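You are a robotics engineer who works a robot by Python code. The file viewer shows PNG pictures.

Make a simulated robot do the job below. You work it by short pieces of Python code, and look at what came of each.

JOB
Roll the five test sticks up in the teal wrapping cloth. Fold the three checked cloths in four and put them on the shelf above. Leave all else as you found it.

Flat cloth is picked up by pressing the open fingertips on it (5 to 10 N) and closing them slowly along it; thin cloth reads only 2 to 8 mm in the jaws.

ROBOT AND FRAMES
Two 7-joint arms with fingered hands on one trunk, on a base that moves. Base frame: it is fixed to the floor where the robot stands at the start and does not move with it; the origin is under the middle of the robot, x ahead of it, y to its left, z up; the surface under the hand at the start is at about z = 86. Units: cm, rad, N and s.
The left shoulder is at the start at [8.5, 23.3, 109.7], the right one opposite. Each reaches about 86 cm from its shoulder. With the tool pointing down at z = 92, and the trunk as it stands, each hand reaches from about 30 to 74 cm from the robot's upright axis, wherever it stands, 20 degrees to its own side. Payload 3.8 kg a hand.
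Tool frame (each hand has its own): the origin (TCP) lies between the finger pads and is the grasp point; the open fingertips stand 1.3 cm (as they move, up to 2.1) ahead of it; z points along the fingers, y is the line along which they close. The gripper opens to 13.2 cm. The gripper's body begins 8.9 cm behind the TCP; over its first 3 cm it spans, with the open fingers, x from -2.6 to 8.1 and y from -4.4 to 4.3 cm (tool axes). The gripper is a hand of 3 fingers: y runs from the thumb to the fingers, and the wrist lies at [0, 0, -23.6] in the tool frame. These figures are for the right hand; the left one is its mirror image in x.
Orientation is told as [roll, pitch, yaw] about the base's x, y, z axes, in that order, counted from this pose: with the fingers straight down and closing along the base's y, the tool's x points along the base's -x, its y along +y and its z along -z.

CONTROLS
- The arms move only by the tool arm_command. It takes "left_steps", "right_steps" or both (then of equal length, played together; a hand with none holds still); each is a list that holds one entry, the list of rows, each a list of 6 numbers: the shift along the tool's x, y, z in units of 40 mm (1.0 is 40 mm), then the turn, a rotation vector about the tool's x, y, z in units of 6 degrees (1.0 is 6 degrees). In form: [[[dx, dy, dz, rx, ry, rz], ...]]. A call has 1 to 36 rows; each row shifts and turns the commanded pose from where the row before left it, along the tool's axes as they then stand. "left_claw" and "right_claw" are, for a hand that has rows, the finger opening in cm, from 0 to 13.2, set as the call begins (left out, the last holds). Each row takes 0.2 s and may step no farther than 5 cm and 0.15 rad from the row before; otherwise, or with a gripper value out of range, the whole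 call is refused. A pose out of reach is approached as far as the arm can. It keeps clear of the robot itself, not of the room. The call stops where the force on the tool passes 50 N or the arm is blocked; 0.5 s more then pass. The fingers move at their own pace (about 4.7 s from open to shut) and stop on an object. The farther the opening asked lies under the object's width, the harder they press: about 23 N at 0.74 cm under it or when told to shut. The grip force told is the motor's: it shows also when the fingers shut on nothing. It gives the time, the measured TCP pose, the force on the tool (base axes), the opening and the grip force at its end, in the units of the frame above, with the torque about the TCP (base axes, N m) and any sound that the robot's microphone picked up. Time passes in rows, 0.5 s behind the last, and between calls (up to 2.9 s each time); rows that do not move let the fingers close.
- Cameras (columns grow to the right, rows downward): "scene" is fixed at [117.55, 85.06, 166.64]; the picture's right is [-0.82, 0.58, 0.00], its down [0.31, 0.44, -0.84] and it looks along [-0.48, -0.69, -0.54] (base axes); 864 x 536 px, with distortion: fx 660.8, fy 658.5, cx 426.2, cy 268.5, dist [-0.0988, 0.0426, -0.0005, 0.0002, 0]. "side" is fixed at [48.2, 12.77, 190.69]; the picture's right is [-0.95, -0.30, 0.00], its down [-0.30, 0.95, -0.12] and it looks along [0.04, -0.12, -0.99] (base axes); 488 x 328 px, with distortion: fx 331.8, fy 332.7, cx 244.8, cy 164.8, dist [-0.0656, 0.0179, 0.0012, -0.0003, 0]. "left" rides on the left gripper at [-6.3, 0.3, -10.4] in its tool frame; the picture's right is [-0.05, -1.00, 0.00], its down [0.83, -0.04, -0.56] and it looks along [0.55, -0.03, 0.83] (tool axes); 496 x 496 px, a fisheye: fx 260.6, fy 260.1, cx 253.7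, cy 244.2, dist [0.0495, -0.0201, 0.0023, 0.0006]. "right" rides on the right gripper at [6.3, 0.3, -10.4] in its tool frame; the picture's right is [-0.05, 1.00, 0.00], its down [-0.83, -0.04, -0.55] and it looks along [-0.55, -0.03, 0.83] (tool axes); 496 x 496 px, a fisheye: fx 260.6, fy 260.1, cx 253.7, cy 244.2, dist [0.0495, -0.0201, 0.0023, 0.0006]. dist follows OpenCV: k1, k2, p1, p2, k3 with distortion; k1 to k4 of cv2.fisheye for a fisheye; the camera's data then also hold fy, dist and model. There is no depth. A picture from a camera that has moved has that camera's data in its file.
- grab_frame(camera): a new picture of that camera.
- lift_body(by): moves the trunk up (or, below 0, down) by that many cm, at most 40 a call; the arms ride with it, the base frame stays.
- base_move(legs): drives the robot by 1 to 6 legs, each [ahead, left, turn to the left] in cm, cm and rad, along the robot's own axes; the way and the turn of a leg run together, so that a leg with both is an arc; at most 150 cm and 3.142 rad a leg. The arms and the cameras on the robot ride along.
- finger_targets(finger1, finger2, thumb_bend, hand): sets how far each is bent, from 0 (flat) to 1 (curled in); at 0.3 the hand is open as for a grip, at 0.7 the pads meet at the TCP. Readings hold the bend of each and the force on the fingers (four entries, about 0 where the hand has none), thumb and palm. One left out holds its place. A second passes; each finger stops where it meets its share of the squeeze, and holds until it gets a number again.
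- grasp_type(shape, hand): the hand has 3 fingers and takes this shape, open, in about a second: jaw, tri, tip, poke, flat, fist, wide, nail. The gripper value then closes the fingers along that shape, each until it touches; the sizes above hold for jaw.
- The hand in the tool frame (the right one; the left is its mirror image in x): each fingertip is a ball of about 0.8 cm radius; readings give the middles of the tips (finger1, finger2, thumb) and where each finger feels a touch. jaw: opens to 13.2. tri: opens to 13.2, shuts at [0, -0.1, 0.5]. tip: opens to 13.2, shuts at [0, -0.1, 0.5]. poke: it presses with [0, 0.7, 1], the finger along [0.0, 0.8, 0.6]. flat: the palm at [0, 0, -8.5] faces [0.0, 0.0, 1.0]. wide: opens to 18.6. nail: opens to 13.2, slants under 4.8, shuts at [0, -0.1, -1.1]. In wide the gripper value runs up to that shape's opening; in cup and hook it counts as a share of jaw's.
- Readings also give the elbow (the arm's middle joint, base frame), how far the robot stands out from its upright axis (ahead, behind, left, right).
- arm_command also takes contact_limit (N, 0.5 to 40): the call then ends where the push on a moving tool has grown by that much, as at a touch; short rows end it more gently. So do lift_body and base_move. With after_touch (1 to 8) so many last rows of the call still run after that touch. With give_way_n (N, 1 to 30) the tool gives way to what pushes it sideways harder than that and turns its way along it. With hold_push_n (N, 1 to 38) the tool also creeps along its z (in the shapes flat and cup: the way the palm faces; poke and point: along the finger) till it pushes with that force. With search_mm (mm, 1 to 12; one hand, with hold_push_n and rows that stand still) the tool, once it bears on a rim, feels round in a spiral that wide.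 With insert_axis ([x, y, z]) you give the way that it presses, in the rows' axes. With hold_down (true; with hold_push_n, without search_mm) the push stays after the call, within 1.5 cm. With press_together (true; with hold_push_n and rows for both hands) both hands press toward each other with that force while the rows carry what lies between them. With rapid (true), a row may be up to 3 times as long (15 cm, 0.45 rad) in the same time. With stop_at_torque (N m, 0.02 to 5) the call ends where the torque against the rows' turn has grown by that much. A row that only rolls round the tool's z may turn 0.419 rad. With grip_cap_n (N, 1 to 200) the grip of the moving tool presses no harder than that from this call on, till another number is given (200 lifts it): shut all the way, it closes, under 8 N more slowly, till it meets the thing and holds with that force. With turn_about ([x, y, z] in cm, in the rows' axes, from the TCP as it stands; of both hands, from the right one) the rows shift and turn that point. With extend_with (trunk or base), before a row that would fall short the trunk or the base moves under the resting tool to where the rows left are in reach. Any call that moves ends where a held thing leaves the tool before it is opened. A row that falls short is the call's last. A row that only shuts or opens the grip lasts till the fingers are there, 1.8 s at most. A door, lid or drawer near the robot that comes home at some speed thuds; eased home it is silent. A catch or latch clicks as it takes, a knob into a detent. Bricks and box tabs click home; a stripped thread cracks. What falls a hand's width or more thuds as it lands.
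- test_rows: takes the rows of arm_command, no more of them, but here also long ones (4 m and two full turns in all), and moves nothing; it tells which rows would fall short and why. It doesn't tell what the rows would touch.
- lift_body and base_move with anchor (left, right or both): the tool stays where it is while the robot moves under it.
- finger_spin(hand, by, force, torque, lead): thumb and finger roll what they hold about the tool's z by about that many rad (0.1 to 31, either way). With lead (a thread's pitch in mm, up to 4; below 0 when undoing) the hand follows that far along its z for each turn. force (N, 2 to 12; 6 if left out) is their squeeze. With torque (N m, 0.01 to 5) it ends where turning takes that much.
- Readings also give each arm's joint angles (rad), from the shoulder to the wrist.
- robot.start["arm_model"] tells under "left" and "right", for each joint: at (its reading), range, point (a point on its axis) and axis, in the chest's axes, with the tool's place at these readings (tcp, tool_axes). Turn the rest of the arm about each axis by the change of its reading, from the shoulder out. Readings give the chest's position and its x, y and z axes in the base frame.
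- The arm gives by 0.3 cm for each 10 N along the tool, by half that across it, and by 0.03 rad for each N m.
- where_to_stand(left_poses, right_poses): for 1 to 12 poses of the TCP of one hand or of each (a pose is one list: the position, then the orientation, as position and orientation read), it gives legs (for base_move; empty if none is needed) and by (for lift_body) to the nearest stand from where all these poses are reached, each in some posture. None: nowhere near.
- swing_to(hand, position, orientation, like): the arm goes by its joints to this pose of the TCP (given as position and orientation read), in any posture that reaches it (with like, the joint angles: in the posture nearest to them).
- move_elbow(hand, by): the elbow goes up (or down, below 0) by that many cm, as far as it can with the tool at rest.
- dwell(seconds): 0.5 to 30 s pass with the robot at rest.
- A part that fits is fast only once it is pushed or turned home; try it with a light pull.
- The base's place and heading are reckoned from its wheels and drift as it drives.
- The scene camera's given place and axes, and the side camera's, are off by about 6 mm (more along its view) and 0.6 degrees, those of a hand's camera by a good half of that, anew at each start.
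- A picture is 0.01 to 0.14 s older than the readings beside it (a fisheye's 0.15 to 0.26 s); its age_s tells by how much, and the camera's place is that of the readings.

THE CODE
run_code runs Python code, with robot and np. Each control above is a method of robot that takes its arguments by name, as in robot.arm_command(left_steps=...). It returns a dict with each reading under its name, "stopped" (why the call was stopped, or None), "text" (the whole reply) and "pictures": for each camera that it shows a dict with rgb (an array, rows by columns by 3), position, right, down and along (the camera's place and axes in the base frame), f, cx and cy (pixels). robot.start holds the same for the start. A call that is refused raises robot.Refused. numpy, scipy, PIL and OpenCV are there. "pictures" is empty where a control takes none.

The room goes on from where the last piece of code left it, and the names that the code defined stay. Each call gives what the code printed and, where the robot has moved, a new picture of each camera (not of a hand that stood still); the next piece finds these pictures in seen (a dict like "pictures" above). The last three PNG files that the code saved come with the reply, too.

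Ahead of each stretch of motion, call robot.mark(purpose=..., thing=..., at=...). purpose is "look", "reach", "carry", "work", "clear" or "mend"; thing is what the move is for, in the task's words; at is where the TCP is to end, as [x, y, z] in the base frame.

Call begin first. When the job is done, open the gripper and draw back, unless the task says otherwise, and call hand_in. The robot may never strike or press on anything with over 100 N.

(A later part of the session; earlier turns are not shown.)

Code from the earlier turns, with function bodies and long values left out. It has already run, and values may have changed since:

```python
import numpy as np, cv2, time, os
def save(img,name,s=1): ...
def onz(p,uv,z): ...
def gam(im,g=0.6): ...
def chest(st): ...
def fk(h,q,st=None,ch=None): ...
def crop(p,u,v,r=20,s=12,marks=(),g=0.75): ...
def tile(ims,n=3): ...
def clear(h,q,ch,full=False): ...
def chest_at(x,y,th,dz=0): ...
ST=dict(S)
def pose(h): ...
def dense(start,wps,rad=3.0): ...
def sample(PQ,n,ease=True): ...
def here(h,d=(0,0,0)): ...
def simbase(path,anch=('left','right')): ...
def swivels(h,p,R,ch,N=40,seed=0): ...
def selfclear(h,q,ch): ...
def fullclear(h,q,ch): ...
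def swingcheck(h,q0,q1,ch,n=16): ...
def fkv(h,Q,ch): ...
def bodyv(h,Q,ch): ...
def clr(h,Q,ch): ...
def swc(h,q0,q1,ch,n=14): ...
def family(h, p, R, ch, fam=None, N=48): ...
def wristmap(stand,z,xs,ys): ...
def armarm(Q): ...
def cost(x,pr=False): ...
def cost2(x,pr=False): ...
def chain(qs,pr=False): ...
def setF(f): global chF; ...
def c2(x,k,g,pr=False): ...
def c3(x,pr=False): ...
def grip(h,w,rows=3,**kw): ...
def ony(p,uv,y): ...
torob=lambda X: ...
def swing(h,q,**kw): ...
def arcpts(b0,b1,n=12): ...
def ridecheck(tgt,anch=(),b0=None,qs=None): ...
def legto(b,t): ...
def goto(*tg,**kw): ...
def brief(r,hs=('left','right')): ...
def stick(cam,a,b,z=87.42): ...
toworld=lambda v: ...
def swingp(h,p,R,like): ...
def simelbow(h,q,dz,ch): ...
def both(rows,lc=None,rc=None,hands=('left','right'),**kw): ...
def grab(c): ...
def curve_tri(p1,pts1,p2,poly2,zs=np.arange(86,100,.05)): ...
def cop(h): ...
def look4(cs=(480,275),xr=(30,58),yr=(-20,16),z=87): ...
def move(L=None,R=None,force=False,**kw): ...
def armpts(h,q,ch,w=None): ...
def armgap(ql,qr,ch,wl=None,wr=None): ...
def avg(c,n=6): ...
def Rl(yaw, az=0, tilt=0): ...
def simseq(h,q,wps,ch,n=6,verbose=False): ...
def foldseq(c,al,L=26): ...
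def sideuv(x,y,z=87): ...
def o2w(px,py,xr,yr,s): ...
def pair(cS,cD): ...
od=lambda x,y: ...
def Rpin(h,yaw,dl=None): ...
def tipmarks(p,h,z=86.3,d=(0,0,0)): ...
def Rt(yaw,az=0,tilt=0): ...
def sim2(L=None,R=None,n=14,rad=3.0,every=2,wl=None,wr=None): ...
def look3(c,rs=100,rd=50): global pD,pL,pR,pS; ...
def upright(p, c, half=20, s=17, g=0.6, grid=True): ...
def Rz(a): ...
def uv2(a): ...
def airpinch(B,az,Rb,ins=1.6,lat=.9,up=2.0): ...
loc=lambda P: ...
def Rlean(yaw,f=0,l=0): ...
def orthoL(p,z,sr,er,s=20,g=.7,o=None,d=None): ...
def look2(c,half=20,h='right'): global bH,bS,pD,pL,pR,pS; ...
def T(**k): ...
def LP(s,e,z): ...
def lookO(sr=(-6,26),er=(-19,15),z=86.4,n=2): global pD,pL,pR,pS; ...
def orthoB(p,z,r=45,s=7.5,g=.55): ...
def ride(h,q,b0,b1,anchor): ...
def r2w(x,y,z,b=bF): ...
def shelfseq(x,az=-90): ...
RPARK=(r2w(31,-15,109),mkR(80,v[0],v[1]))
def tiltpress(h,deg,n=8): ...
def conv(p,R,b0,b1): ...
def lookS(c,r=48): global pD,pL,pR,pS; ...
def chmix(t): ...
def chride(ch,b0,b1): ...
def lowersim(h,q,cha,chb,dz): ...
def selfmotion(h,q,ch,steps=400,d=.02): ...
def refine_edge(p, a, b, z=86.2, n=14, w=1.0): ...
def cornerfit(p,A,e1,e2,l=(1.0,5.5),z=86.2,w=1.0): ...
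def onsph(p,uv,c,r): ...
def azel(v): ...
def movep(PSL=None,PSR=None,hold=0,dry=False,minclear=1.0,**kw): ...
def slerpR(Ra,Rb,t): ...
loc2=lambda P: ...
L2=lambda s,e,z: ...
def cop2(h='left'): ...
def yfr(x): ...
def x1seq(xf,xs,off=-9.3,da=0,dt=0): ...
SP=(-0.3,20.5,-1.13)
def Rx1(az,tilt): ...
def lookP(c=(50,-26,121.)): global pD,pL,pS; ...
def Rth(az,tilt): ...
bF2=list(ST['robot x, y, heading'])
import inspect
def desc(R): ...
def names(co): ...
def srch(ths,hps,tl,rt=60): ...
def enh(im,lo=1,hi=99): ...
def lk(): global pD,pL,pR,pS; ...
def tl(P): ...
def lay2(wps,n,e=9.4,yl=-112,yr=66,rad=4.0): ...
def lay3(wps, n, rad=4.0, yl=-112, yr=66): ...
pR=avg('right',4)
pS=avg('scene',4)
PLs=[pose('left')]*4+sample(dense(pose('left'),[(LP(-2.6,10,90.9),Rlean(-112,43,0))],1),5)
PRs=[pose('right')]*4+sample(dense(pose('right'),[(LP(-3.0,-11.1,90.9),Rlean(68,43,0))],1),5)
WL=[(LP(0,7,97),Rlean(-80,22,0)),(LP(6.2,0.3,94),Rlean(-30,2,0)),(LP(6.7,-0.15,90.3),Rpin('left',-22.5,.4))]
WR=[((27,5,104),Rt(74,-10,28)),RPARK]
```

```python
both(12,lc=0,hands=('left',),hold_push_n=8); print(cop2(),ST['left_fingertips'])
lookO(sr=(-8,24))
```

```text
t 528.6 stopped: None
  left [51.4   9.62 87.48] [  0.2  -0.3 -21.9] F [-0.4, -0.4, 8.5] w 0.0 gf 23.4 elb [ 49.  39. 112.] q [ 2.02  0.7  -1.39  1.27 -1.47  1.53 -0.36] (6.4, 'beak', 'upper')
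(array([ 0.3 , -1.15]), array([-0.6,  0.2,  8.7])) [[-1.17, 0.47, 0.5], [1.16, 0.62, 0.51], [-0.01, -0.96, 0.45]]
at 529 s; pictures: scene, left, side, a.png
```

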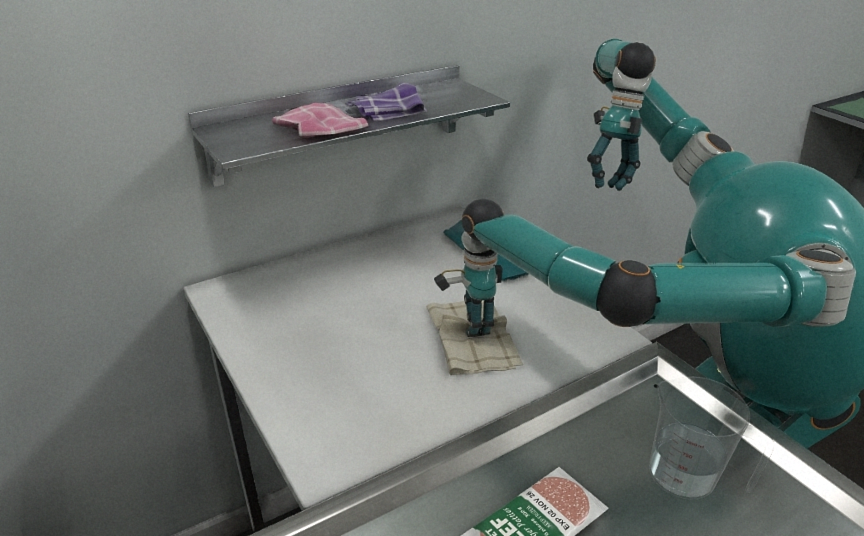

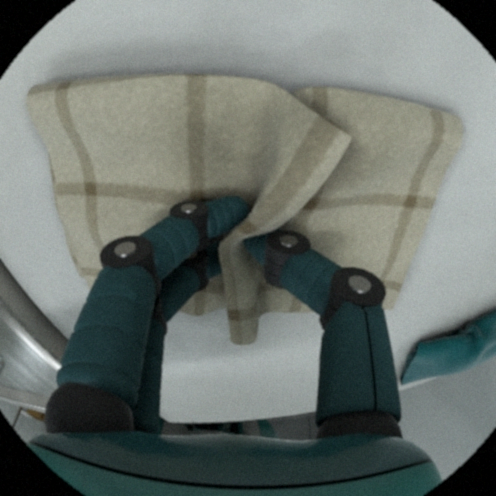

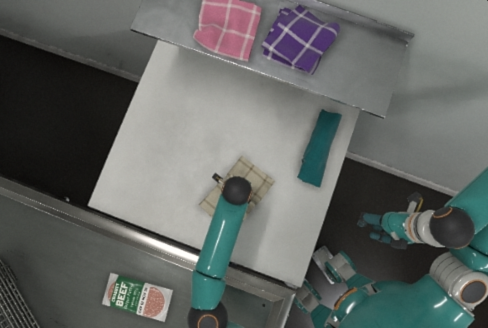

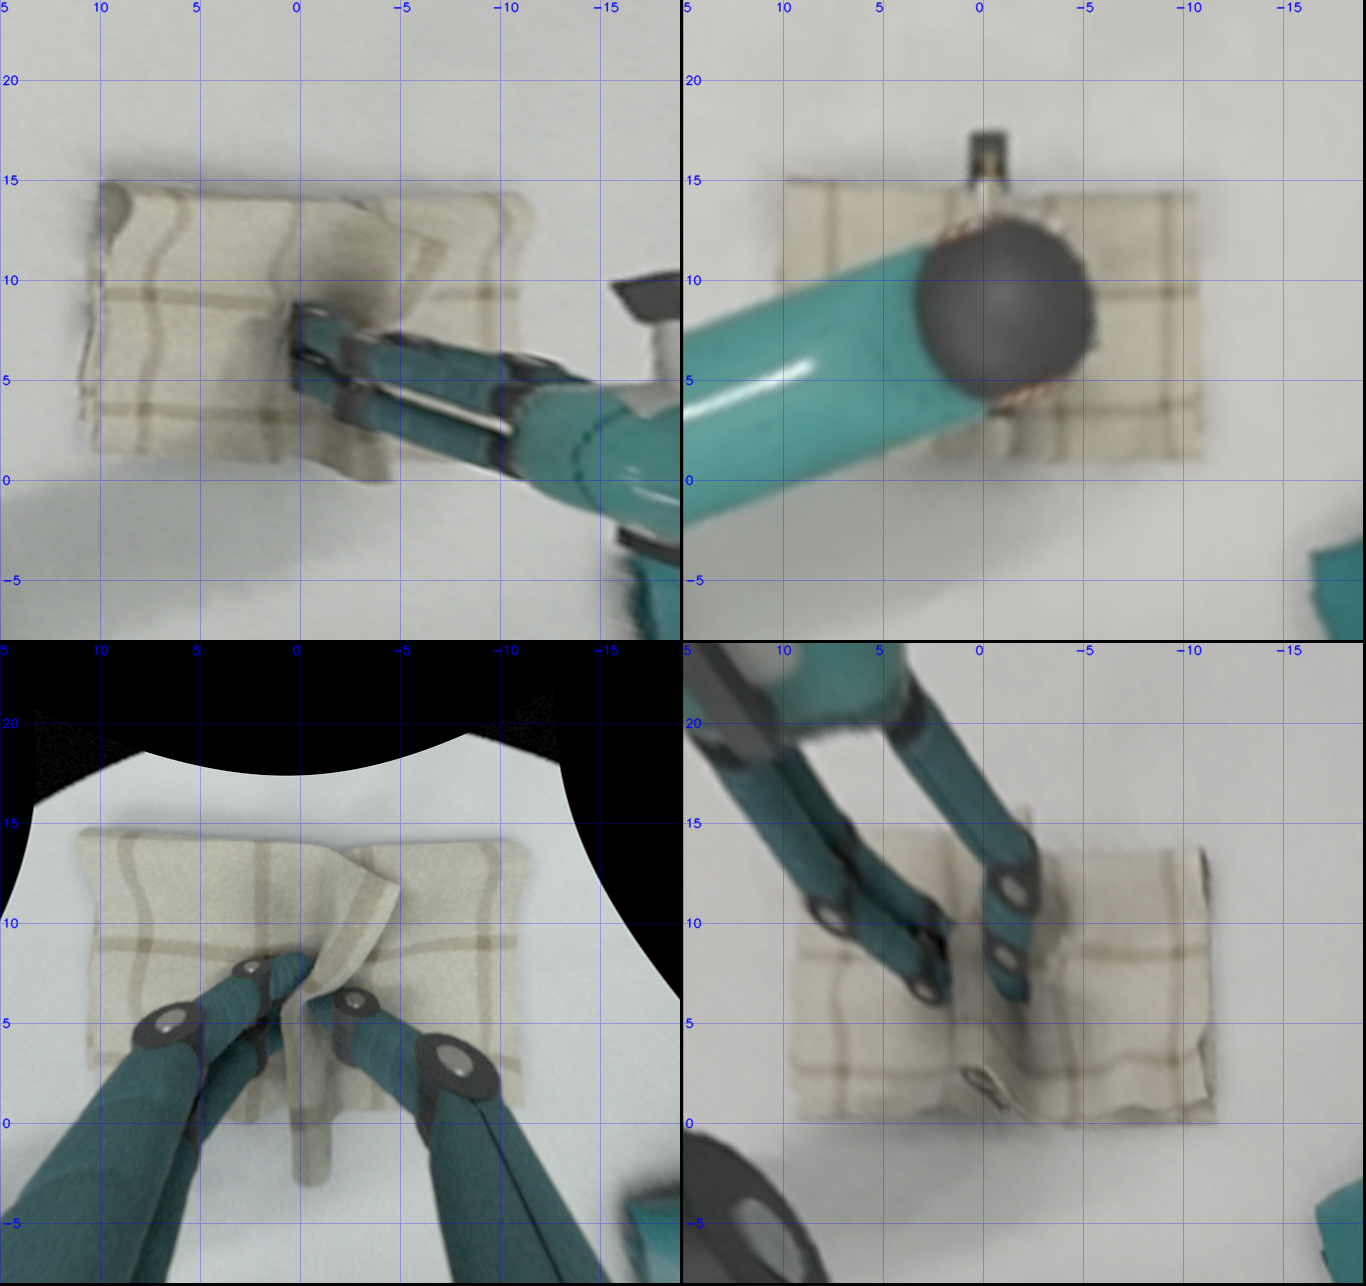

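```python
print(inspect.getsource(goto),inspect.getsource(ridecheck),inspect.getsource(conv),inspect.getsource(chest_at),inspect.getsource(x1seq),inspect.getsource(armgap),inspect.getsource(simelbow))
print({k:v for k,v in ST.items() if not k.startswith(('left','right')) and k not in('text','pictures')})
for uv,z in[((812,106),90),((812,106),80),((864,125),85),((800,165),0),((808,160),0),((670,330),0),((640,342),0)]: print(uv,z,onz(pS,uv,z).round(0))
save(tile([crop(pS,790,150,r=100,s=4,g=.5),gam(cv2.resize(pR['rgb'],None,fx=1.6,fy=1.6),.5)],2),'a.png')
```

```text
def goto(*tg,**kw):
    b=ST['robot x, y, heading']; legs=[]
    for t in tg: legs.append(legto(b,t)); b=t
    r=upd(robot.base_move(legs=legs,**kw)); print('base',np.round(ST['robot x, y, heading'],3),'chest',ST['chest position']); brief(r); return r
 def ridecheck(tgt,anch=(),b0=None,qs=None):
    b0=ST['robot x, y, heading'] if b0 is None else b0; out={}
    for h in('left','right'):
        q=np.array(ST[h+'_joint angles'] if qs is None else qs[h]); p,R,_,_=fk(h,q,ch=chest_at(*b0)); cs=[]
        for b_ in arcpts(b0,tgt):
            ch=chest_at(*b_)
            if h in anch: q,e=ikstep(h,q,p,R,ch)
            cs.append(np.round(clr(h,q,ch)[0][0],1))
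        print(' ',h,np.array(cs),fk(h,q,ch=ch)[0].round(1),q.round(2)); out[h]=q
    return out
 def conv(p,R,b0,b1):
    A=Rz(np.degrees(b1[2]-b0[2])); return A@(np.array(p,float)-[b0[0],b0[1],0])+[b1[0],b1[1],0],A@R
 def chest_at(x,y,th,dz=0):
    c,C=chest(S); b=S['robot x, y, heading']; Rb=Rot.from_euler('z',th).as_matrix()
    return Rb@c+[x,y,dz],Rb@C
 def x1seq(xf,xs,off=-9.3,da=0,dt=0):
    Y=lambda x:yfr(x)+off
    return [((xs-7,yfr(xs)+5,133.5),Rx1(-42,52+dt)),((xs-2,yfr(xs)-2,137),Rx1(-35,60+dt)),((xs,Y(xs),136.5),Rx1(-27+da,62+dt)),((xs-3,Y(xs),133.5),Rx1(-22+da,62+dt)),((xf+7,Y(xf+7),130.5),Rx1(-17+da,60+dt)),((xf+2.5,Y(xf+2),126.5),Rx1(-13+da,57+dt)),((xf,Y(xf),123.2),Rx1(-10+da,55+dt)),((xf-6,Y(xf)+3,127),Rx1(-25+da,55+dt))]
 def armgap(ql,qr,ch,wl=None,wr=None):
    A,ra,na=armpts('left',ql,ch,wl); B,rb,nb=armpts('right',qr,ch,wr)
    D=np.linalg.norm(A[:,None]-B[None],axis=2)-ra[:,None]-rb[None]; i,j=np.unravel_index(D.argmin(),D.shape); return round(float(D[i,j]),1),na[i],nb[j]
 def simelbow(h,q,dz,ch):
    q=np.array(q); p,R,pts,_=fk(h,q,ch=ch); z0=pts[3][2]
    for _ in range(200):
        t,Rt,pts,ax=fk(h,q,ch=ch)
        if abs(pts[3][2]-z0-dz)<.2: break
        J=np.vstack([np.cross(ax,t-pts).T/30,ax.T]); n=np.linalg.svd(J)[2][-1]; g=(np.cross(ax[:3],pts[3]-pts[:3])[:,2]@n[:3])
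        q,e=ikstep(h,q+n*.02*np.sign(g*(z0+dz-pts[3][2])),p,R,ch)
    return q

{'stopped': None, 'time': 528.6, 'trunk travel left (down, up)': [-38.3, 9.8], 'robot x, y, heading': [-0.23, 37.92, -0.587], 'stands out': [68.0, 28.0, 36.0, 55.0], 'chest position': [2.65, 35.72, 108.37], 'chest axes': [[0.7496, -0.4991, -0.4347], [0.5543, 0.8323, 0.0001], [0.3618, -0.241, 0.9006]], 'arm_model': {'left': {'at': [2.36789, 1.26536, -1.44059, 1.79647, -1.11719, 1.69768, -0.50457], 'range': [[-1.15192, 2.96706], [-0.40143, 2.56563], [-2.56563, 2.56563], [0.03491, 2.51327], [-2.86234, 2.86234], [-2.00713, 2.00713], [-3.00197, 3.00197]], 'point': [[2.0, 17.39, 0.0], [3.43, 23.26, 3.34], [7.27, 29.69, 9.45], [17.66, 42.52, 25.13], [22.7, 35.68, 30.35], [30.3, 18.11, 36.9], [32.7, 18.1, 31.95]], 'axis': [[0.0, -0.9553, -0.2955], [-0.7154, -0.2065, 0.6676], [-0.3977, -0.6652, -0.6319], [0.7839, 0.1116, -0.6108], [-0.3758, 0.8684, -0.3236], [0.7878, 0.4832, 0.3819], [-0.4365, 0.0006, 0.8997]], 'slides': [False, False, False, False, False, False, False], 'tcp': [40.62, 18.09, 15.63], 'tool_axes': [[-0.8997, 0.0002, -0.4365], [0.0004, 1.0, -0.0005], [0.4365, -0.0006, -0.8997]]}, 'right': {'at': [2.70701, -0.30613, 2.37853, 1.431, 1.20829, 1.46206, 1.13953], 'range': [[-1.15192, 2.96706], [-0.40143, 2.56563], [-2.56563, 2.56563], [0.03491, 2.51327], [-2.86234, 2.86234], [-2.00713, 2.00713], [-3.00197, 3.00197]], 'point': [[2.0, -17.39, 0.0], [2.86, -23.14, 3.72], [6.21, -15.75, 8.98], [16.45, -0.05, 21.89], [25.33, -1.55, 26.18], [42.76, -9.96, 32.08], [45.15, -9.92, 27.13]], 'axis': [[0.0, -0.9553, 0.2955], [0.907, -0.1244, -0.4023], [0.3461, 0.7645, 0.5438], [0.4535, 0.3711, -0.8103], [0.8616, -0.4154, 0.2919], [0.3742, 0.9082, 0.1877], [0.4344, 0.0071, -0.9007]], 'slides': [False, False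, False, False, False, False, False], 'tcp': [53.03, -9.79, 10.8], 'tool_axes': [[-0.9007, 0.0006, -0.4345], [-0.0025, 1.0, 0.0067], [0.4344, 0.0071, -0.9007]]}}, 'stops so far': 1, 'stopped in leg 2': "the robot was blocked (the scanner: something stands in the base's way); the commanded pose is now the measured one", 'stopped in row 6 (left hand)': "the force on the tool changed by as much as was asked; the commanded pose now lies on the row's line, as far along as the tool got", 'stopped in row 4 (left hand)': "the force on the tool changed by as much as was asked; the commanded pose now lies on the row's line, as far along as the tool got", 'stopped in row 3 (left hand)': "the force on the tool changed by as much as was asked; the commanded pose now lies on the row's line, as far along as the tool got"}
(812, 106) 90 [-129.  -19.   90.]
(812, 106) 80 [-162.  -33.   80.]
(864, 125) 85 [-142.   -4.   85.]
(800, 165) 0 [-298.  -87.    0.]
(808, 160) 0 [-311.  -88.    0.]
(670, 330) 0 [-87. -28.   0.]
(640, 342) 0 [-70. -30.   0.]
at 529 s; pictures: a.png
```

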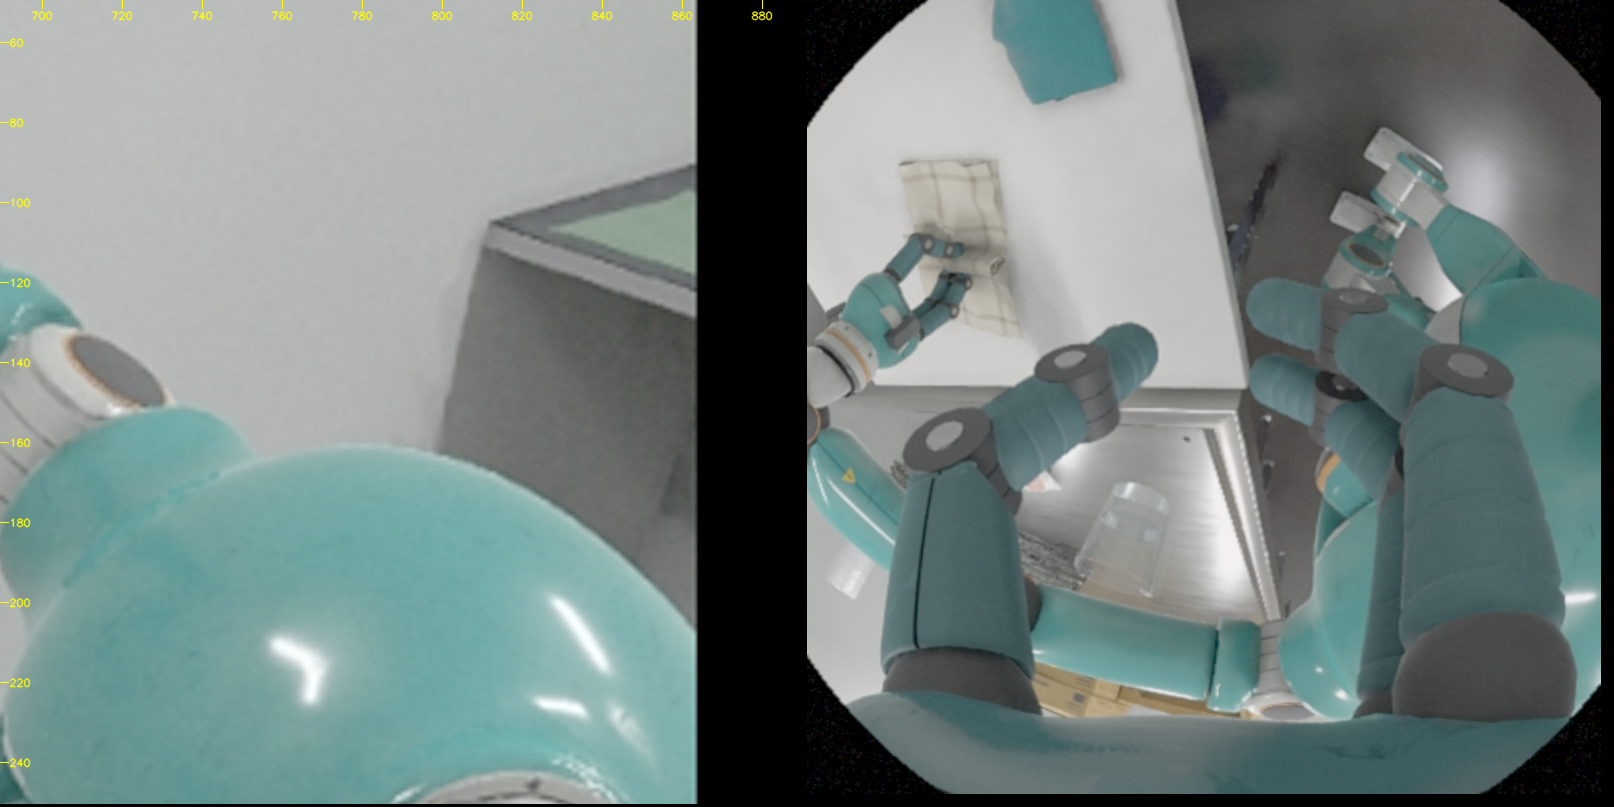

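```python
bN=ST['robot x, y, heading']; chN=chest(ST)
qL=np.array(ST['left_joint angles']); qR=np.array(ST['right_joint angles'])
def layseq(xf,az,off=-8.8):
    Y=lambda x:yfr(x)+off
    return [((xf+10,yfr(xf+10)+7,134),Rx1(az-10,52)),((xf+13,yfr(xf+13)-1,137),Rx1(az-5,58)),((xf+13,Y(xf+13),135.5),Rx1(az,60)),((xf+9,Y(xf+9),131.5),Rx1(az,60)),((xf+5,Y(xf+5),129.1),Rx1(az,58)),((xf+2,Y(xf+2),126),Rx1(az,56)),((xf,Y(xf),123.3),Rx1(az,55)),((xf-6,Y(xf)+1,127),Rx1(az-4,55))]
out=[]
for bx in(-14,-20,-26,-32):
 for by in(14,19):
  for th in(-.8,-.95,-1.1):
    bb=(bx,by,th); chb=chest_at(*bb)
    cR=clear('right',qR,chb)
    ride=((32,-2,119),Rt(45,-45,38))
    pr_,Rr_=conv(*ride,bb,bN)
    o1=simseq('left',qL,[((51.4,10,104),Rt(-15,-30,5)),(pr_,Rr_)],chN)
    o2=simseq('left',o1[-1][3],layseq(27.5,-6),chb)
    gp=min(armgap(o[3],qR,chb,None,None) for o in o2)
    print(bb,'R',cR[:2],'ride',pr_.round(0),o1[-1][0][:2],o1[-1][1],float(o1[-1][2]),'lay err',max(o[1] for o in o2),'mg',[float(o[2]) for o in o2],min(o[0] for o in o2),gp[0],o2[6][3].round(2))
```

```text
(-14, 14, -0.8) R (-10.0, 'wall') ride [ 48.  32. 119.] (10.8, 'beak') 0.0 0.26 lay err 0.0 mg [0.04, 0.07, 0.13, 0.14, 0.07, 0.04, 0.02, 0.02] (6.5, 'wall', 'hand') 7.1 [ 2.75  0.52 -1.56  1.24 -1.78  1.98  1.8 ]
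(-14, 14, -0.95) R (-7.1, 'wall') ride [ 48.  39. 119.] (10.7, 'beak') 0.0 0.15 lay err 3.4 mg [0.02, 0.02, 0.08, 0.07, 0.03, 0.04, 0.03, 0.02] (6.5, 'wall', 'hand') 11.5 [ 2.83  0.7  -1.73  1.42 -1.65  1.98  1.91]
(-14, 14, -1.1) R (-3.1, 'wall') ride [ 48.  47. 119.] (10.6, 'beak') 0.0 0.03 lay err 12.6 mg [0.02, 0.02, 0.02, 0.04, 0.02, 0.02, 0.02, 0.02] (6.2, 'wall', 'hand') 16.6 [ 2.92  0.87 -1.88  1.58 -1.57  1.99  1.99]
(-14, 19, -0.8) R (-5.0, 'wall') ride [ 49.  27. 119.] (10.9, 'beak') 0.0 0.28 lay err 4.5 mg [0.04, 0.08, 0.16, 0.16, 0.12, 0.02, 0.02, 0.02] (3.4, 'wall', 'hand') 4.6 [ 2.72 -0.08 -1.51  0.05 -2.04  1.82  1.21]
(-14, 19, -0.95) R (-2.1, 'wall') ride [ 50.  35. 119.] (10.8, 'beak') 0.0 0.19 lay err 7.8 mg [0.03, 0.05, 0.12, 0.02, 0.02, 0.02, 0.02, 0.02] (1.0, 'wall', 'hand') 9.2 [ 2.68  0.02 -1.43  0.05 -2.21  1.9   1.19]
(-14, 19, -1.1) R (1.9, 'wall') ride [ 50.  42. 119.] (10.7, 'beak') 0.0 0.08 lay err 5.9 mg [0.02, 0.02, 0.08, 0.06, 0.02, 0.03, 0.02, 0.02] (6.5, 'wall', 'hand') 16.6 [ 2.82  0.75 -1.82  1.35 -1.67  1.98  1.89]
(-20, 14, -0.8) R (-10.3, 'wall') ride [ 54.  33. 119.] (10.7, 'beak') 0.0 0.29 lay err 0.6 mg [0.05, 0.09, 0.22, 0.22, 0.13, 0.07, 0.03, 0.03] (6.5, 'wall', 'hand') 12.1 [ 2.64  0.6  -1.47  1.22 -1.94  1.98  1.68]
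(-20, 14, -0.95) R (-7.4, 'wall') ride [ 54.  41. 119.] (10.6, 'beak') 0.0 0.22 lay err 0.0 mg [0.03, 0.05, 0.13, 0.16, 0.08, 0.03, 0.02, 0.02] (6.5, 'wall', 'hand') 16.8 [ 2.72  0.8  -1.64  1.41 -1.82  1.99  1.79]
(-20, 14, -1.1) R (-3.4, 'wall') ride [ 53.  50. 119.] (10.5, 'beak') 0.0 0.11 lay err 5.6 mg [0.02, 0.02, 0.09, 0.05, 0.02, 0.03, 0.02, 0.02] (6.5, 'wall', 'hand') 21.9 [ 2.84  0.99 -1.83  1.57 -1.72  1.98  1.88]
(-20, 19, -0.8) R (-5.4, 'wall') ride [ 55.  28. 119.] (10.8, 'beak') 0.0 0.29 lay err 5.0 mg [0.1, 0.15, 0.16, 0.16, 0.18, 0.17, 0.13, 0.05] (6.5, 'wall', 'hand') 12.6 [ 2.64  0.41 -1.51  0.88 -1.98  1.88  1.55]
(-20, 19, -0.95) R (-2.5, 'wall') ride [ 56.  37. 119.] (10.6, 'beak') 0.0 0.25 lay err 1.5 mg [0.03, 0.08, 0.19, 0.21, 0.1, 0.03, 0.03, 0.04] (6.5, 'wall', 'hand') 17.2 [ 2.63  0.65 -1.56  1.14 -1.95  1.97  1.67]
(-20, 19, -1.1) R (1.5, 'wall') ride [ 55.  45. 119.] (10.6, 'beak') 0.0 0.15 lay err 1.4 mg [0.02, 0.04, 0.14, 0.15, 0.06, 0.04, 0.03, 0.03] (6.5, 'wall', 'hand') 22.1 [ 2.72  0.87 -1.74  1.34 -1.82  1.98  1.78]
(-26, 14, -0.8) R (-10.7, 'wall') ride [ 60.  35. 119.] (10.5, 'beak') 0.0 0.29 lay err 2.7 mg [0.13, 0.17, 0.16, 0.16, 0.25, 0.17, 0.14, 0.06] (6.5, 'wall', 'hand') 17.6 [ 2.61  0.66 -1.52  1.16 -1.98  1.87  1.58]
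(-26, 14, -0.95) R (-7.8, 'wall') ride [ 60.  44. 119.] (10.4, 'beak') 0.0 0.29 lay err 0.0 mg [0.03, 0.08, 0.23, 0.18, 0.07, 0.03, 0.03, 0.04] (6.5, 'wall', 'hand') 22.5 [ 2.6   0.88 -1.52  1.36 -1.98  1.97  1.65]
(-26, 14, -1.1) R (-3.8, 'wall') ride [ 58.  52. 119.] (10.4, 'beak') 0.0 0.2 lay err 0.5 mg [0.02, 0.05, 0.15, 0.15, 0.06, 0.03, 0.02, 0.03] (6.5, 'wall', 'hand') 27.5 [ 2.71  1.09 -1.71  1.53 -1.88  1.98  1.73]
(-26, 19, -0.8) R (-5.7, 'wall') ride [ 61.  30. 119.] (10.7, 'beak') 0.0 0.29 lay err 6.9 mg [0.2, 0.2, 0.16, 0.16, 0.17, 0.29, 0.23, 0.14] (6.5, 'wall', 'hand') 17.8 [ 2.6   0.45 -1.54  0.79 -2.01  1.78  1.45]
(-26, 19, -0.95) R (-2.8, 'wall') ride [ 61.  39. 119.] (10.5, 'beak') 0.0 0.29 lay err 3.5 mg [0.07, 0.13, 0.16, 0.19, 0.22, 0.14, 0.09, 0.04] (6.5, 'wall', 'hand') 22.8 [ 2.56  0.72 -1.5   1.08 -2.06  1.91  1.55]
(-26, 19, -1.1) R (1.2, 'wall') ride [ 61.  48. 119.] (10.4, 'beak') 0.0 0.23 lay err 0.3 mg [0.03, 0.09, 0.17, 0.21, 0.1, 0.02, 0.03, 0.03] (6.5, 'wall', 'hand') 27.8 [ 2.59  0.95 -1.59  1.3  -2.01  1.98  1.64]
(-32, 14, -0.8) R (-11.0, 'wall') ride [ 66.  36. 119.] (10.4, 'beak') 0.0 0.29 lay err 5.5 mg [0.25, 0.18, 0.16, 0.16, 0.35, 0.29, 0.24, 0.15] (6.5, 'wall', 'hand') 23.2 [ 2.58  0.69 -1.54  1.04 -2.02  1.76  1.46]
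(-32, 14, -0.95) R (-8.1, 'wall') ride [ 65.  46. 119.] (10.3, 'beak') 0.0 0.29 lay err 2.2 mg [0.12, 0.17, 0.16, 0.27, 0.25, 0.17, 0.13, 0.03] (6.5, 'wall', 'hand') 28.2 [ 2.55  0.94 -1.52  1.26 -2.06  1.88  1.52]
(-32, 14, -1.1) R (-4.1, 'wall') ride [ 63.  55. 119.] (10.3, 'beak') 0.0 0.28 lay err 0.0 mg [0.04, 0.09, 0.26, 0.19, 0.06, 0.03, 0.04, 0.04] (6.5, 'wall', 'hand') 33.2 [ 2.56  1.17 -1.54  1.44 -2.07  1.97  1.56]
(-32, 19, -0.8) R (-6.0, 'wall') ride [ 67.  31. 119.] (10.5, 'beak') 0.0 0.29 lay err 9.5 mg [0.31, 0.16, 0.16, 0.16, 0.16, 0.16, 0.35, 0.24] (6.5, 'wall', 'hand') 20.7 [ 2.57  0.45 -1.56  0.6  -2.03  1.65  1.3 ]
(-32, 19, -0.95) R (-3.1, 'wall') ride [ 67.  41. 119.] (10.4, 'beak') 0.0 0.29 lay err 6.1 mg [0.19, 0.22, 0.16, 0.16, 0.17, 0.26, 0.21, 0.11] (6.5, 'wall', 'hand') 28.2 [ 2.53  0.75 -1.53  0.96 -2.09  1.8   1.43]
(-32, 19, -1.1) R (0.9, 'wall') ride [ 66.  51. 119.] (10.3, 'beak') 0.0 0.28 lay err 2.9 mg [0.07, 0.13, 0.16, 0.16, 0.23, 0.14, 0.09, 0.02] (6.5, 'wall', 'hand') 33.0 [ 2.51  1.01 -1.51  1.2  -2.13  1.91  1.49]
at 529 s; pictures: none, as the robot has not moved
```

```python
rideN=conv((43,-7,119),Rt(35,-62,38),SP,bF2); print(rideN[0],desc(rideN[1]))
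o1=simseq('left',qL,[((51.4,10,104),Rt(-15,-30,5)),((51,20,114),Rt(25,-35,20)),rideN],chN); qr=o1[-1][3]; print(o1[-1])
for bx in(-22,-28,-34):
 for (by,th) in((20.5,-1.13),(19,-1.22),(17,-1.3),(21,-1.25)):
    bb=(bx,by,th); chb=chest_at(*bb)
    cR=clear('right',qR,chb)
    for az in(-6,-12):
        o2=simseq('left',qr,layseq(27.5,az),chb)
        print(bb,az,'R',cR[0],'ride',fk('left',qr,ch=chb)[0].round(0),'err',[o[1] for o in o2],'mg',[float(o[2]) for o in o2],o2[6][3].round(2))
```

```text
[ 51.051  36.729 119.   ] (66, -31, 38)
((12.4, 'beak', 'upper'), 0.0, np.float64(0.27), array([ 2.521,  1.702, -1.129,  2.155, -1.367,  1.742,  1.207]))
(-22, 20.5, -1.13) -6 R 3.9 ride [ 22.  -7. 119.] err [0.0, 0.0, 0.0, 0.0, 0.0, 0.0, 0.0, 0.0] mg [0.02, 0.05, 0.16, 0.19, 0.1, 0.05, 0.03, 0.03] [ 2.68  0.9  -1.71  1.29 -1.89  1.97  1.72]
(-22, 20.5, -1.13) -12 R 3.9 ride [ 22.  -7. 119.] err [0.0, 0.0, 0.0, 0.0, 0.0, 0.0, 0.0, 0.0] mg [0.03, 0.08, 0.21, 0.19, 0.1, 0.04, 0.03, 0.03] [ 2.62  0.97 -1.58  1.39 -1.97  1.98  1.66]
(-22, 19, -1.22) -6 R 5.4 ride [ 19. -13. 119.] err [5.4, 2.6, 0.0, 0.0, 0.0, 0.0, 0.0, 0.0] mg [0.02, 0.02, 0.11, 0.09, 0.04, 0.02, 0.03, 0.02] [ 2.79  1.06 -1.87  1.47 -1.81  1.98  1.8 ]
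(-22, 19, -1.22) -12 R 5.4 ride [ 19. -13. 119.] err [3.5, 0.7, 0.0, 0.0, 0.0, 0.0, 0.0, 0.0] mg [0.02, 0.02, 0.12, 0.13, 0.04, 0.02, 0.03, 0.03] [ 2.74  1.13 -1.74  1.56 -1.87  1.98  1.74]
(-22, 17, -1.3) -6 R 6.3 ride [ 16. -18. 119.] err [11.6, 8.4, 0.0, 0.0, 0.0, 0.4, 0.2, 5.5] mg [0.02, 0.02, 0.02, 0.04, 0.02, 0.02, 0.02, 0.02] [ 2.95  1.19 -2.04  1.63 -1.74  1.99  1.86]
(-22, 17, -1.3) -12 R 6.3 ride [ 16. -18. 119.] err [9.6, 6.5, 0.0, 0.0, 0.0, 0.0, 0.0, 3.9] mg [0.02, 0.02, 0.05, 0.03, 0.03, 0.02, 0.02, 0.02] [ 2.91  1.27 -1.94  1.71 -1.8   1.98  1.8 ]
(-22, 21, -1.25) -6 R 8.4 ride [ 18. -12. 119.] err [5.0, 2.0, 0.0, 0.0, 0.0, 0.0, 0.0, 0.0] mg [0.02, 0.02, 0.12, 0.11, 0.02, 0.03, 0.03, 0.03] [ 2.77  1.05 -1.87  1.41 -1.83  1.98  1.78]
(-22, 21, -1.25) -12 R 8.4 ride [ 18. -12. 119.] err [3.2, 0.3, 0.0, 0.0, 0.0, 0.0, 0.0, 0.0] mg [0.02, 0.02, 0.13, 0.14, 0.06, 0.03, 0.02, 0.03] [ 2.71  1.12 -1.73  1.5  -1.91  1.98  1.72]
(-28, 20.5, -1.13) -6 R 3.5 ride [ 16.  -7. 119.] err [0.0, 0.0, 1.7, 0.0, 0.0, 0.0, 0.0, 0.0] mg [0.03, 0.1, 0.18, 0.26, 0.14, 0.06, 0.04, 0.04] [ 2.54  0.98 -1.54  1.23 -2.09  1.97  1.57]
(-28, 20.5, -1.13) -12 R 3.5 ride [ 16.  -7. 119.] err [0.0, 0.0, 0.2, 0.0, 0.0, 0.0, 0.0, 0.0] mg [0.04, 0.11, 0.25, 0.25, 0.14, 0.06, 0.03, 0.04] [ 2.47  1.04 -1.39  1.33 -2.16  1.97  1.49]
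(-28, 19, -1.22) -6 R 5.0 ride [ 13. -13. 119.] err [0.4, 0.0, 0.0, 0.0, 0.0, 0.0, 0.0, 0.0] mg [0.02, 0.05, 0.17, 0.2, 0.1, 0.04, 0.02, 0.03] [ 2.65  1.16 -1.7   1.42 -1.99  1.98  1.65]
(-28, 19, -1.22) -12 R 5.0 ride [ 13. -13. 119.] err [0.0, 0.0, 0.0, 0.0, 0.0, 0.0, 0.0, 0.0] mg [0.03, 0.1, 0.2, 0.22, 0.13, 0.07, 0.04, 0.04] [ 2.59  1.22 -1.58  1.5  -2.04  1.97  1.58]
(-28, 17, -1.3) -6 R 6.0 ride [ 10. -18. 119.] err [6.0, 2.5, 0.0, 0.0, 0.0, 0.0, 0.0, 2.4] mg [0.02, 0.02, 0.13, 0.09, 0.04, 0.03, 0.03, 0.02] [ 2.84  1.31 -1.93  1.58 -1.9   1.98  1.71]
(-28, 17, -1.3) -12 R 6.0 ride [ 10. -18. 119.] err [4.3, 0.8, 0.0, 0.0, 0.0, 0.0, 0.0, 0.8] mg [0.02, 0.02, 0.13, 0.14, 0.04, 0.05, 0.03, 0.02] [ 2.76  1.39 -1.78  1.66 -1.97  1.98  1.63]
(-28, 21, -1.25) -6 R 8.1 ride [ 12. -12. 119.] err [0.2, 0.0, 0.0, 0.0, 0.0, 0.0, 0.0, 0.0] mg [0.02, 0.06, 0.19, 0.23, 0.12, 0.06, 0.02, 0.02] [ 2.62  1.15 -1.67  1.36 -2.03  1.99  1.62]
(-28, 21, -1.25) -12 R 8.1 ride [ 12. -12. 119.] err [0.0, 0.0, 0.0, 0.0, 0.0, 0.0, 0.0, 0.0] mg [0.03, 0.11, 0.21, 0.24, 0.14, 0.08, 0.05, 0.02] [ 2.58  1.21 -1.58  1.45 -2.07  1.96  1.56]
(-34, 20.5, -1.13) -6 R 3.2 ride [ 10.  -7. 119.] err [0.0, 0.0, 4.4, 2.1, 0.0, 0.0, 0.0, 0.0] mg [0.07, 0.22, 0.16, 0.17, 0.29, 0.19, 0.14, 0.03] [ 2.49  1.02 -1.52  1.12 -2.16  1.87  1.44]
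(-34, 20.5, -1.13) -12 R 3.2 ride [ 10.  -7. 119.] err [0.0, 0.0, 3.0, 0.6, 0.0, 0.0, 0.0, 0.0] mg [0.11, 0.25, 0.16, 0.17, 0.33, 0.25, 0.21, 0.11] [ 2.52  1.09 -1.55  1.22 -2.11  1.8   1.41]
(-34, 19, -1.22) -6 R 4.7 ride [  7. -13. 119.] err [0.0, 0.0, 1.5, 0.0, 0.0, 0.0, 0.0, 0.0] mg [0.03, 0.15, 0.18, 0.31, 0.18, 0.1, 0.06, 0.02] [ 2.49  1.22 -1.51  1.32 -2.17  1.95  1.47]
(-34, 19, -1.22) -12 R 4.7 ride [  7. -13. 119.] err [0.0, 0.0, 0.3, 4.5, 7.3, 9.9, 12.0, 13.5] mg [0.05, 0.16, 0.05, 0.02, 0.02, 0.02, 0.02, 0.02] [ 2.55  0.61 -1.    0.05 -2.74  1.64  0.83]
(-34, 17, -1.3) -6 R 5.7 ride [  4. -18. 119.] err [1.6, 0.0, 0.0, 0.0, 0.0, 0.0, 0.0, 0.0] mg [0.02, 0.06, 0.19, 0.23, 0.12, 0.05, 0.03, 0.03] [ 2.63  1.41 -1.67  1.49 -2.1   1.98  1.53]
(-34, 17, -1.3) -12 R 5.7 ride [  4. -18. 119.] err [0.2, 0.0, 0.0, 0.0, 0.0, 0.0, 0.0, 0.0] mg [0.02, 0.06, 0.18, 0.28, 0.17, 0.1, 0.07, 0.03] [ 2.6   1.47 -1.6   1.56 -2.11  1.93  1.46]
(-34, 21, -1.25) -6 R 7.8 ride [  6. -12. 119.] err [0.0, 0.0, 2.5, 0.2, 0.0, 0.0, 0.0, 0.0] mg [0.03, 0.16, 0.16, 0.18, 0.26, 0.24, 0.2, 0.1] [ 2.69  1.19 -1.87  1.25 -1.99  1.81  1.53]
(-34, 21, -1.25) -12 R 7.8 ride [  6. -12. 119.] err [0.0, 0.0, 1.9, 0.0, 0.0, 0.0, 0.0, 0.0] mg [0.05, 0.17, 0.36, 0.32, 0.19, 0.1, 0.06, 0.03] [ 2.36  1.26 -1.29  1.34 -2.28  1.95  1.36]
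at 529 s; pictures: none, as the robot has not moved
```

```python
SB=(-28,21.5,-1.21); chB=chest_at(*SB)
for rp in[((27,-3,126),Rt(52,-42,40)),((23,-4,124),Rt(45,-50,38))]:
    rideN=conv(*rp,SB,bN); print(rideN[0].round(1),desc(rideN[1]))
    WL=[((51.4,10,101),Rt(-20,-30,3)),((54,23,116),Rt(25,-25,20)),rideN]
    o1=simseq('left',qL,WL,chN,verbose=True); qr=o1[-1][3]
    ridecheck(SB,qs={'left':qr,'right':qR})
    o2=simseq('left',qr,layseq(27.5,-7),chB,verbose=True)
    print([armgap(o[3],qR,chB,None,None)[0] for o in o2])
```

```text
[ 58.7  50.1 126. ] (88, -6, 40)
   l [ 51.4  10.  101. ] ((7.3, 'beak', 'upper'), 0.0, np.float64(0.29)) [ 2.23  0.74 -1.32  1.22 -1.38  1.72 -0.35] [ 48.  40. 119.]
   l [ 54  23 116] ((10.4, 'beak', 'upper'), 0.0, np.float64(0.18)) [ 2.45  1.17 -1.26  1.61 -1.38  1.82  0.45] [ 48.  54. 126.]
   l [ 58.7  50.1 126. ] ((12.8, 'beak', 'upper'), 0.6, np.float64(0.02)) [ 2.95  1.8  -1.52  1.87 -1.58  1.99  1.05] [ 41.  73. 123.]
  left [14.5 14.3 14.1 14.3 15.  15.5 16.7 18.  19.5 21.7 18.5 15.  12.1] [ 27.3  -3.5 125.6] [ 2.95  1.8  -1.52  1.87 -1.58  1.99  1.05]
  right [12.5 10.7  9.1  7.8  6.7  5.9  5.3  5.   4.9  5.1  5.6  6.3  7.2] [-30.6 -13.1 108.8] [ 2.37  1.54 -1.03  2.34 -0.88  1.54  1.06]
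   l [ 37.5  -9.3 134. ] ((18.3, 'shelf', 'hand'), 0.1, np.float64(0.02)) [ 2.91  1.49 -1.65  1.37 -2.03  1.93  1.06] [ 23.  18. 129.]
   l [ 40.5 -17.5 137. ] ((15.4, 'wall', 'hand'), 0.0, np.float64(0.09)) [ 2.8   1.19 -1.7   0.92 -2.14  1.73  1.01] [ 18.  10. 131.]
   l [ 40.5 -25.3 135.5] ((7.0, 'wall', 'hand'), 0.6, np.float64(0.21)) [ 2.63  0.78 -1.58  0.25 -2.29  1.54  0.89] [ 10.  -1. 129.]
   l [ 36.5 -25.1 131.5] ((6.7, 'wall', 'hand'), 0.0, np.float64(0.24)) [ 2.73  0.99 -1.9   0.85 -2.02  1.68  1.26] [ 14.   4. 131.]
   l [ 32.5 -24.8 129.1] ((6.7, 'wall', 'hand'), 0.0, np.float64(0.22)) [ 2.74  1.03 -1.88  1.04 -1.98  1.78  1.4 ] [ 15.   5. 131.]
   l [ 29.5 -24.7 126. ] ((6.7, 'wall', 'hand'), 0.0, np.float64(0.17)) [ 2.73  1.05 -1.86  1.19 -1.94  1.83  1.53] [ 16.   6. 131.]
   l [ 27.5 -24.6 123.3] ((6.7, 'wall', 'hand'), 0.0, np.float64(0.15)) [ 2.71  1.07 -1.85  1.3  -1.91  1.86  1.63] [ 16.   6. 130.]
   l [ 21.5 -23.6 127. ] ((7.1, 'wall', 'hand'), 0.0, np.float64(0.06)) [ 2.8   1.02 -1.8   1.35 -1.85  1.95  1.63] [ 14.   6. 132.]
[33.8, 33.8, 33.8, 33.8, 33.8, 33.8, 33.8, 33.7]
[ 56.1  47.  124. ] (81, -14, 38)
   l [ 51.4  10.  101. ] ((7.3, 'beak', 'upper'), 0.0, np.float64(0.29)) [ 2.23  0.74 -1.32  1.22 -1.38  1.72 -0.35] [ 48.  40. 119.]
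   l [ 54  23 116] ((10.4, 'beak', 'upper'), 0.0, np.float64(0.18)) [ 2.45  1.17 -1.26  1.61 -1.38  1.82  0.45] [ 48.  54. 126.]
   l [ 56.1  47.  124. ] ((12.7, 'beak', 'upper'), 0.0, np.float64(0.02)) [ 2.62  1.8  -1.15  1.95 -1.46  1.98  1.09] [ 41.  73. 122.]
  left [13.6 13.4 13.1 13.4 14.  14.7 15.9 17.2 18.9 19.6 15.9 12.5  9.5] [ 23.4  -4.2 123.6] [ 2.62  1.8  -1.15  1.95 -1.46  1.98  1.09]
  right [12.5 10.7  9.1  7.8  6.7  5.9  5.3  5.   4.9  5.1  5.6  6.3  7.2] [-30.6 -13.1 108.8] [ 2.37  1.54 -1.03  2.34 -0.88  1.54  1.06]
   l [ 37.5  -9.3 134. ] ((17.5, 'shelf', 'hand'), 0.0, np.float64(0.02)) [ 2.91  1.49 -1.65  1.37 -2.03  1.93  1.06] [ 23.  18. 129.]
   l [ 40.5 -17.5 137. ] ((15.4, 'wall', 'hand'), 0.0, np.float64(0.09)) [ 2.8   1.19 -1.7   0.92 -2.14  1.73  1.01] [ 18.  10. 131.]
   l [ 40.5 -25.3 135.5] ((7.0, 'wall', 'hand'), 0.6, np.float64(0.21)) [ 2.63  0.78 -1.58  0.25 -2.29  1.54  0.89] [ 10.  -1. 129.]
   l [ 36.5 -25.1 131.5] ((6.7, 'wall', 'hand'), 0.0, np.float64(0.24)) [ 2.73  0.99 -1.9   0.85 -2.02  1.68  1.26] [ 14.   4. 131.]
   l [ 32.5 -24.8 129.1] ((6.7, 'wall', 'hand'), 0.0, np.float64(0.22)) [ 2.74  1.03 -1.88  1.04 -1.98  1.78  1.4 ] [ 15.   5. 131.]
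   l [ 29.5 -24.7 126. ] ((6.7, 'wall', 'hand'), 0.0, np.float64(0.17)) [ 2.73  1.05 -1.86  1.19 -1.94  1.83  1.53] [ 16.   6. 131.]
   l [ 27.5 -24.6 123.3] ((6.7, 'wall', 'hand'), 0.0, np.float64(0.15)) [ 2.71  1.07 -1.85  1.3  -1.91  1.86  1.63] [ 16.   6. 130.]
   l [ 21.5 -23.6 127. ] ((7.1, 'wall', 'hand'), 0.0, np.float64(0.06)) [ 2.8   1.02 -1.8   1.35 -1.85  1.95  1.63] [ 14.   6. 132.]
[33.8, 33.8, 33.8, 33.8, 33.8, 33.8, 33.8, 33.7]
at 529 s; pictures: none, as the robot has not moved
```

```python
SB=(-25,20.3,-1.19); MB=(-14,31,-.98); chB=chest_at(*SB)
rideN=((55,44,123),Rt(75,-18,36))
WL=[((51.4,10,101),Rt(-20,-30,3)),((53.5,22,115),Rt(22,-25,18)),rideN]
o1=simseq('left',qL,WL,chN,verbose=True); qr=o1[-1][3]
ridecheck(MB,qs={'left':qr,'right':qR}); ridecheck(SB,b0=MB,qs={'left':qr,'right':qR})
o2=simseq('left',qr,layseq(27.5,-7),chB,verbose=True)
robot.mark(purpose="carry",thing="beige checked cloth (second fold, to the shelf)",at=[55,44,123])
move(L=WL,n=24,hold=1,rad=6.0)
look3((55,44,116),rs=60,rd=68)
```

```text
l [ 51.4  10.  101. ] ((7.3, 'beak', 'upper'), 0.0, np.float64(0.29)) [ 2.23  0.74 -1.32  1.22 -1.38  1.72 -0.35] [ 48.  40. 119.]
   l [ 53.5  22.  115. ] ((10.4, 'beak', 'upper'), 0.0, np.float64(0.18)) [ 2.44  1.14 -1.27  1.59 -1.37  1.82  0.41] [ 48.  52. 126.]
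   l [ 55  44 123] ((12.6, 'beak', 'upper'), 0.0, np.float64(0.06)) [ 2.6   1.75 -1.16  1.97 -1.42  1.95  1.08] [ 42.  71. 123.]
  left [13.4 13.3 13.3 13.1 13.1 13.2 13.5 13.9 14.4 14.7 15.2 15.8 16.6] [ 39.7  15.3 122.6] [ 2.6   1.75 -1.16  1.97 -1.42  1.95  1.08]
  right [12.5 11.8 11.3 10.8 10.4 10.1  9.9  9.8  9.7  9.8 10.  10.2 10.6] [ -8.7  -3.3 108.8] [ 2.37  1.54 -1.03  2.34 -0.88  1.54  1.06]
  left [16.6 17.5 18.1 18.9 19.9 18.2 16.4 14.6 12.9 11.3  9.8  8.4  7.1] [ 24.3  -6.2 122.6] [ 2.6   1.75 -1.16  1.97 -1.42  1.95  1.08]
  right [10.6 10.   9.4  8.9  8.4  7.9  7.5  7.1  6.7  6.3  6.   5.7  5.5] [-26.9 -14.4 108.8] [ 2.37  1.54 -1.03  2.34 -0.88  1.54  1.06]
   l [ 37.5  -9.3 134. ] ((15.8, 'shelf', 'hand'), 0.3, np.float64(0.02)) [ 2.95  1.48 -1.66  1.46 -1.97  1.99  1.14] [ 25.  18. 129.]
   l [ 40.5 -17.5 137. ] ((15.4, 'wall', 'hand'), 0.0, np.float64(0.05)) [ 2.84  1.21 -1.72  1.05 -2.1   1.8   1.09] [ 21.  11. 132.]
   l [ 40.5 -25.3 135.5] ((6.7, 'wall', 'hand'), 0.0, np.float64(0.17)) [ 2.7   0.88 -1.75  0.56 -2.13  1.66  1.06] [ 15.   2. 131.]
   l [ 36.5 -25.1 131.5] ((6.7, 'wall', 'hand'), 0.0, np.float64(0.2)) [ 2.7   1.01 -1.74  0.98 -2.11  1.81  1.31] [ 18.   4. 130.]
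   l [ 32.5 -24.8 129.1] ((6.7, 'wall', 'hand'), 0.0, np.float64(0.11)) [ 2.69  1.03 -1.71  1.14 -2.06  1.9   1.44] [ 19.   5. 130.]
   l [ 29.5 -24.7 126. ] ((6.7, 'wall', 'hand'), 0.0, np.float64(0.05)) [ 2.67  1.04 -1.69  1.27 -2.01  1.96  1.57] [ 19.   5. 130.]
   l [ 27.5 -24.6 123.3] ((6.7, 'wall', 'hand'), 0.0, np.float64(0.03)) [ 2.66  1.05 -1.7   1.37 -1.95  1.97  1.68] [ 19.   4. 129.]
   l [ 21.5 -23.6 127. ] ((7.1, 'wall', 'hand'), 0.0, np.float64(0.03)) [ 2.84  0.98 -1.82  1.4  -1.78  1.97  1.71] [ 16.   6. 133.]
t 534.2 stopped: None
  left [ 55.11  43.98 122.66] [-35.4   1.5  74.5] F [0.2, -0.8, 0.2] w 0.0 gf 23.1 elb [ 42.  71. 123.] q [ 2.53  1.74 -1.09  1.97 -1.42  1.96  1.08] (13.6, 'beak', 'upper')
at 534 s; pictures: scene, left, side, a.png
```

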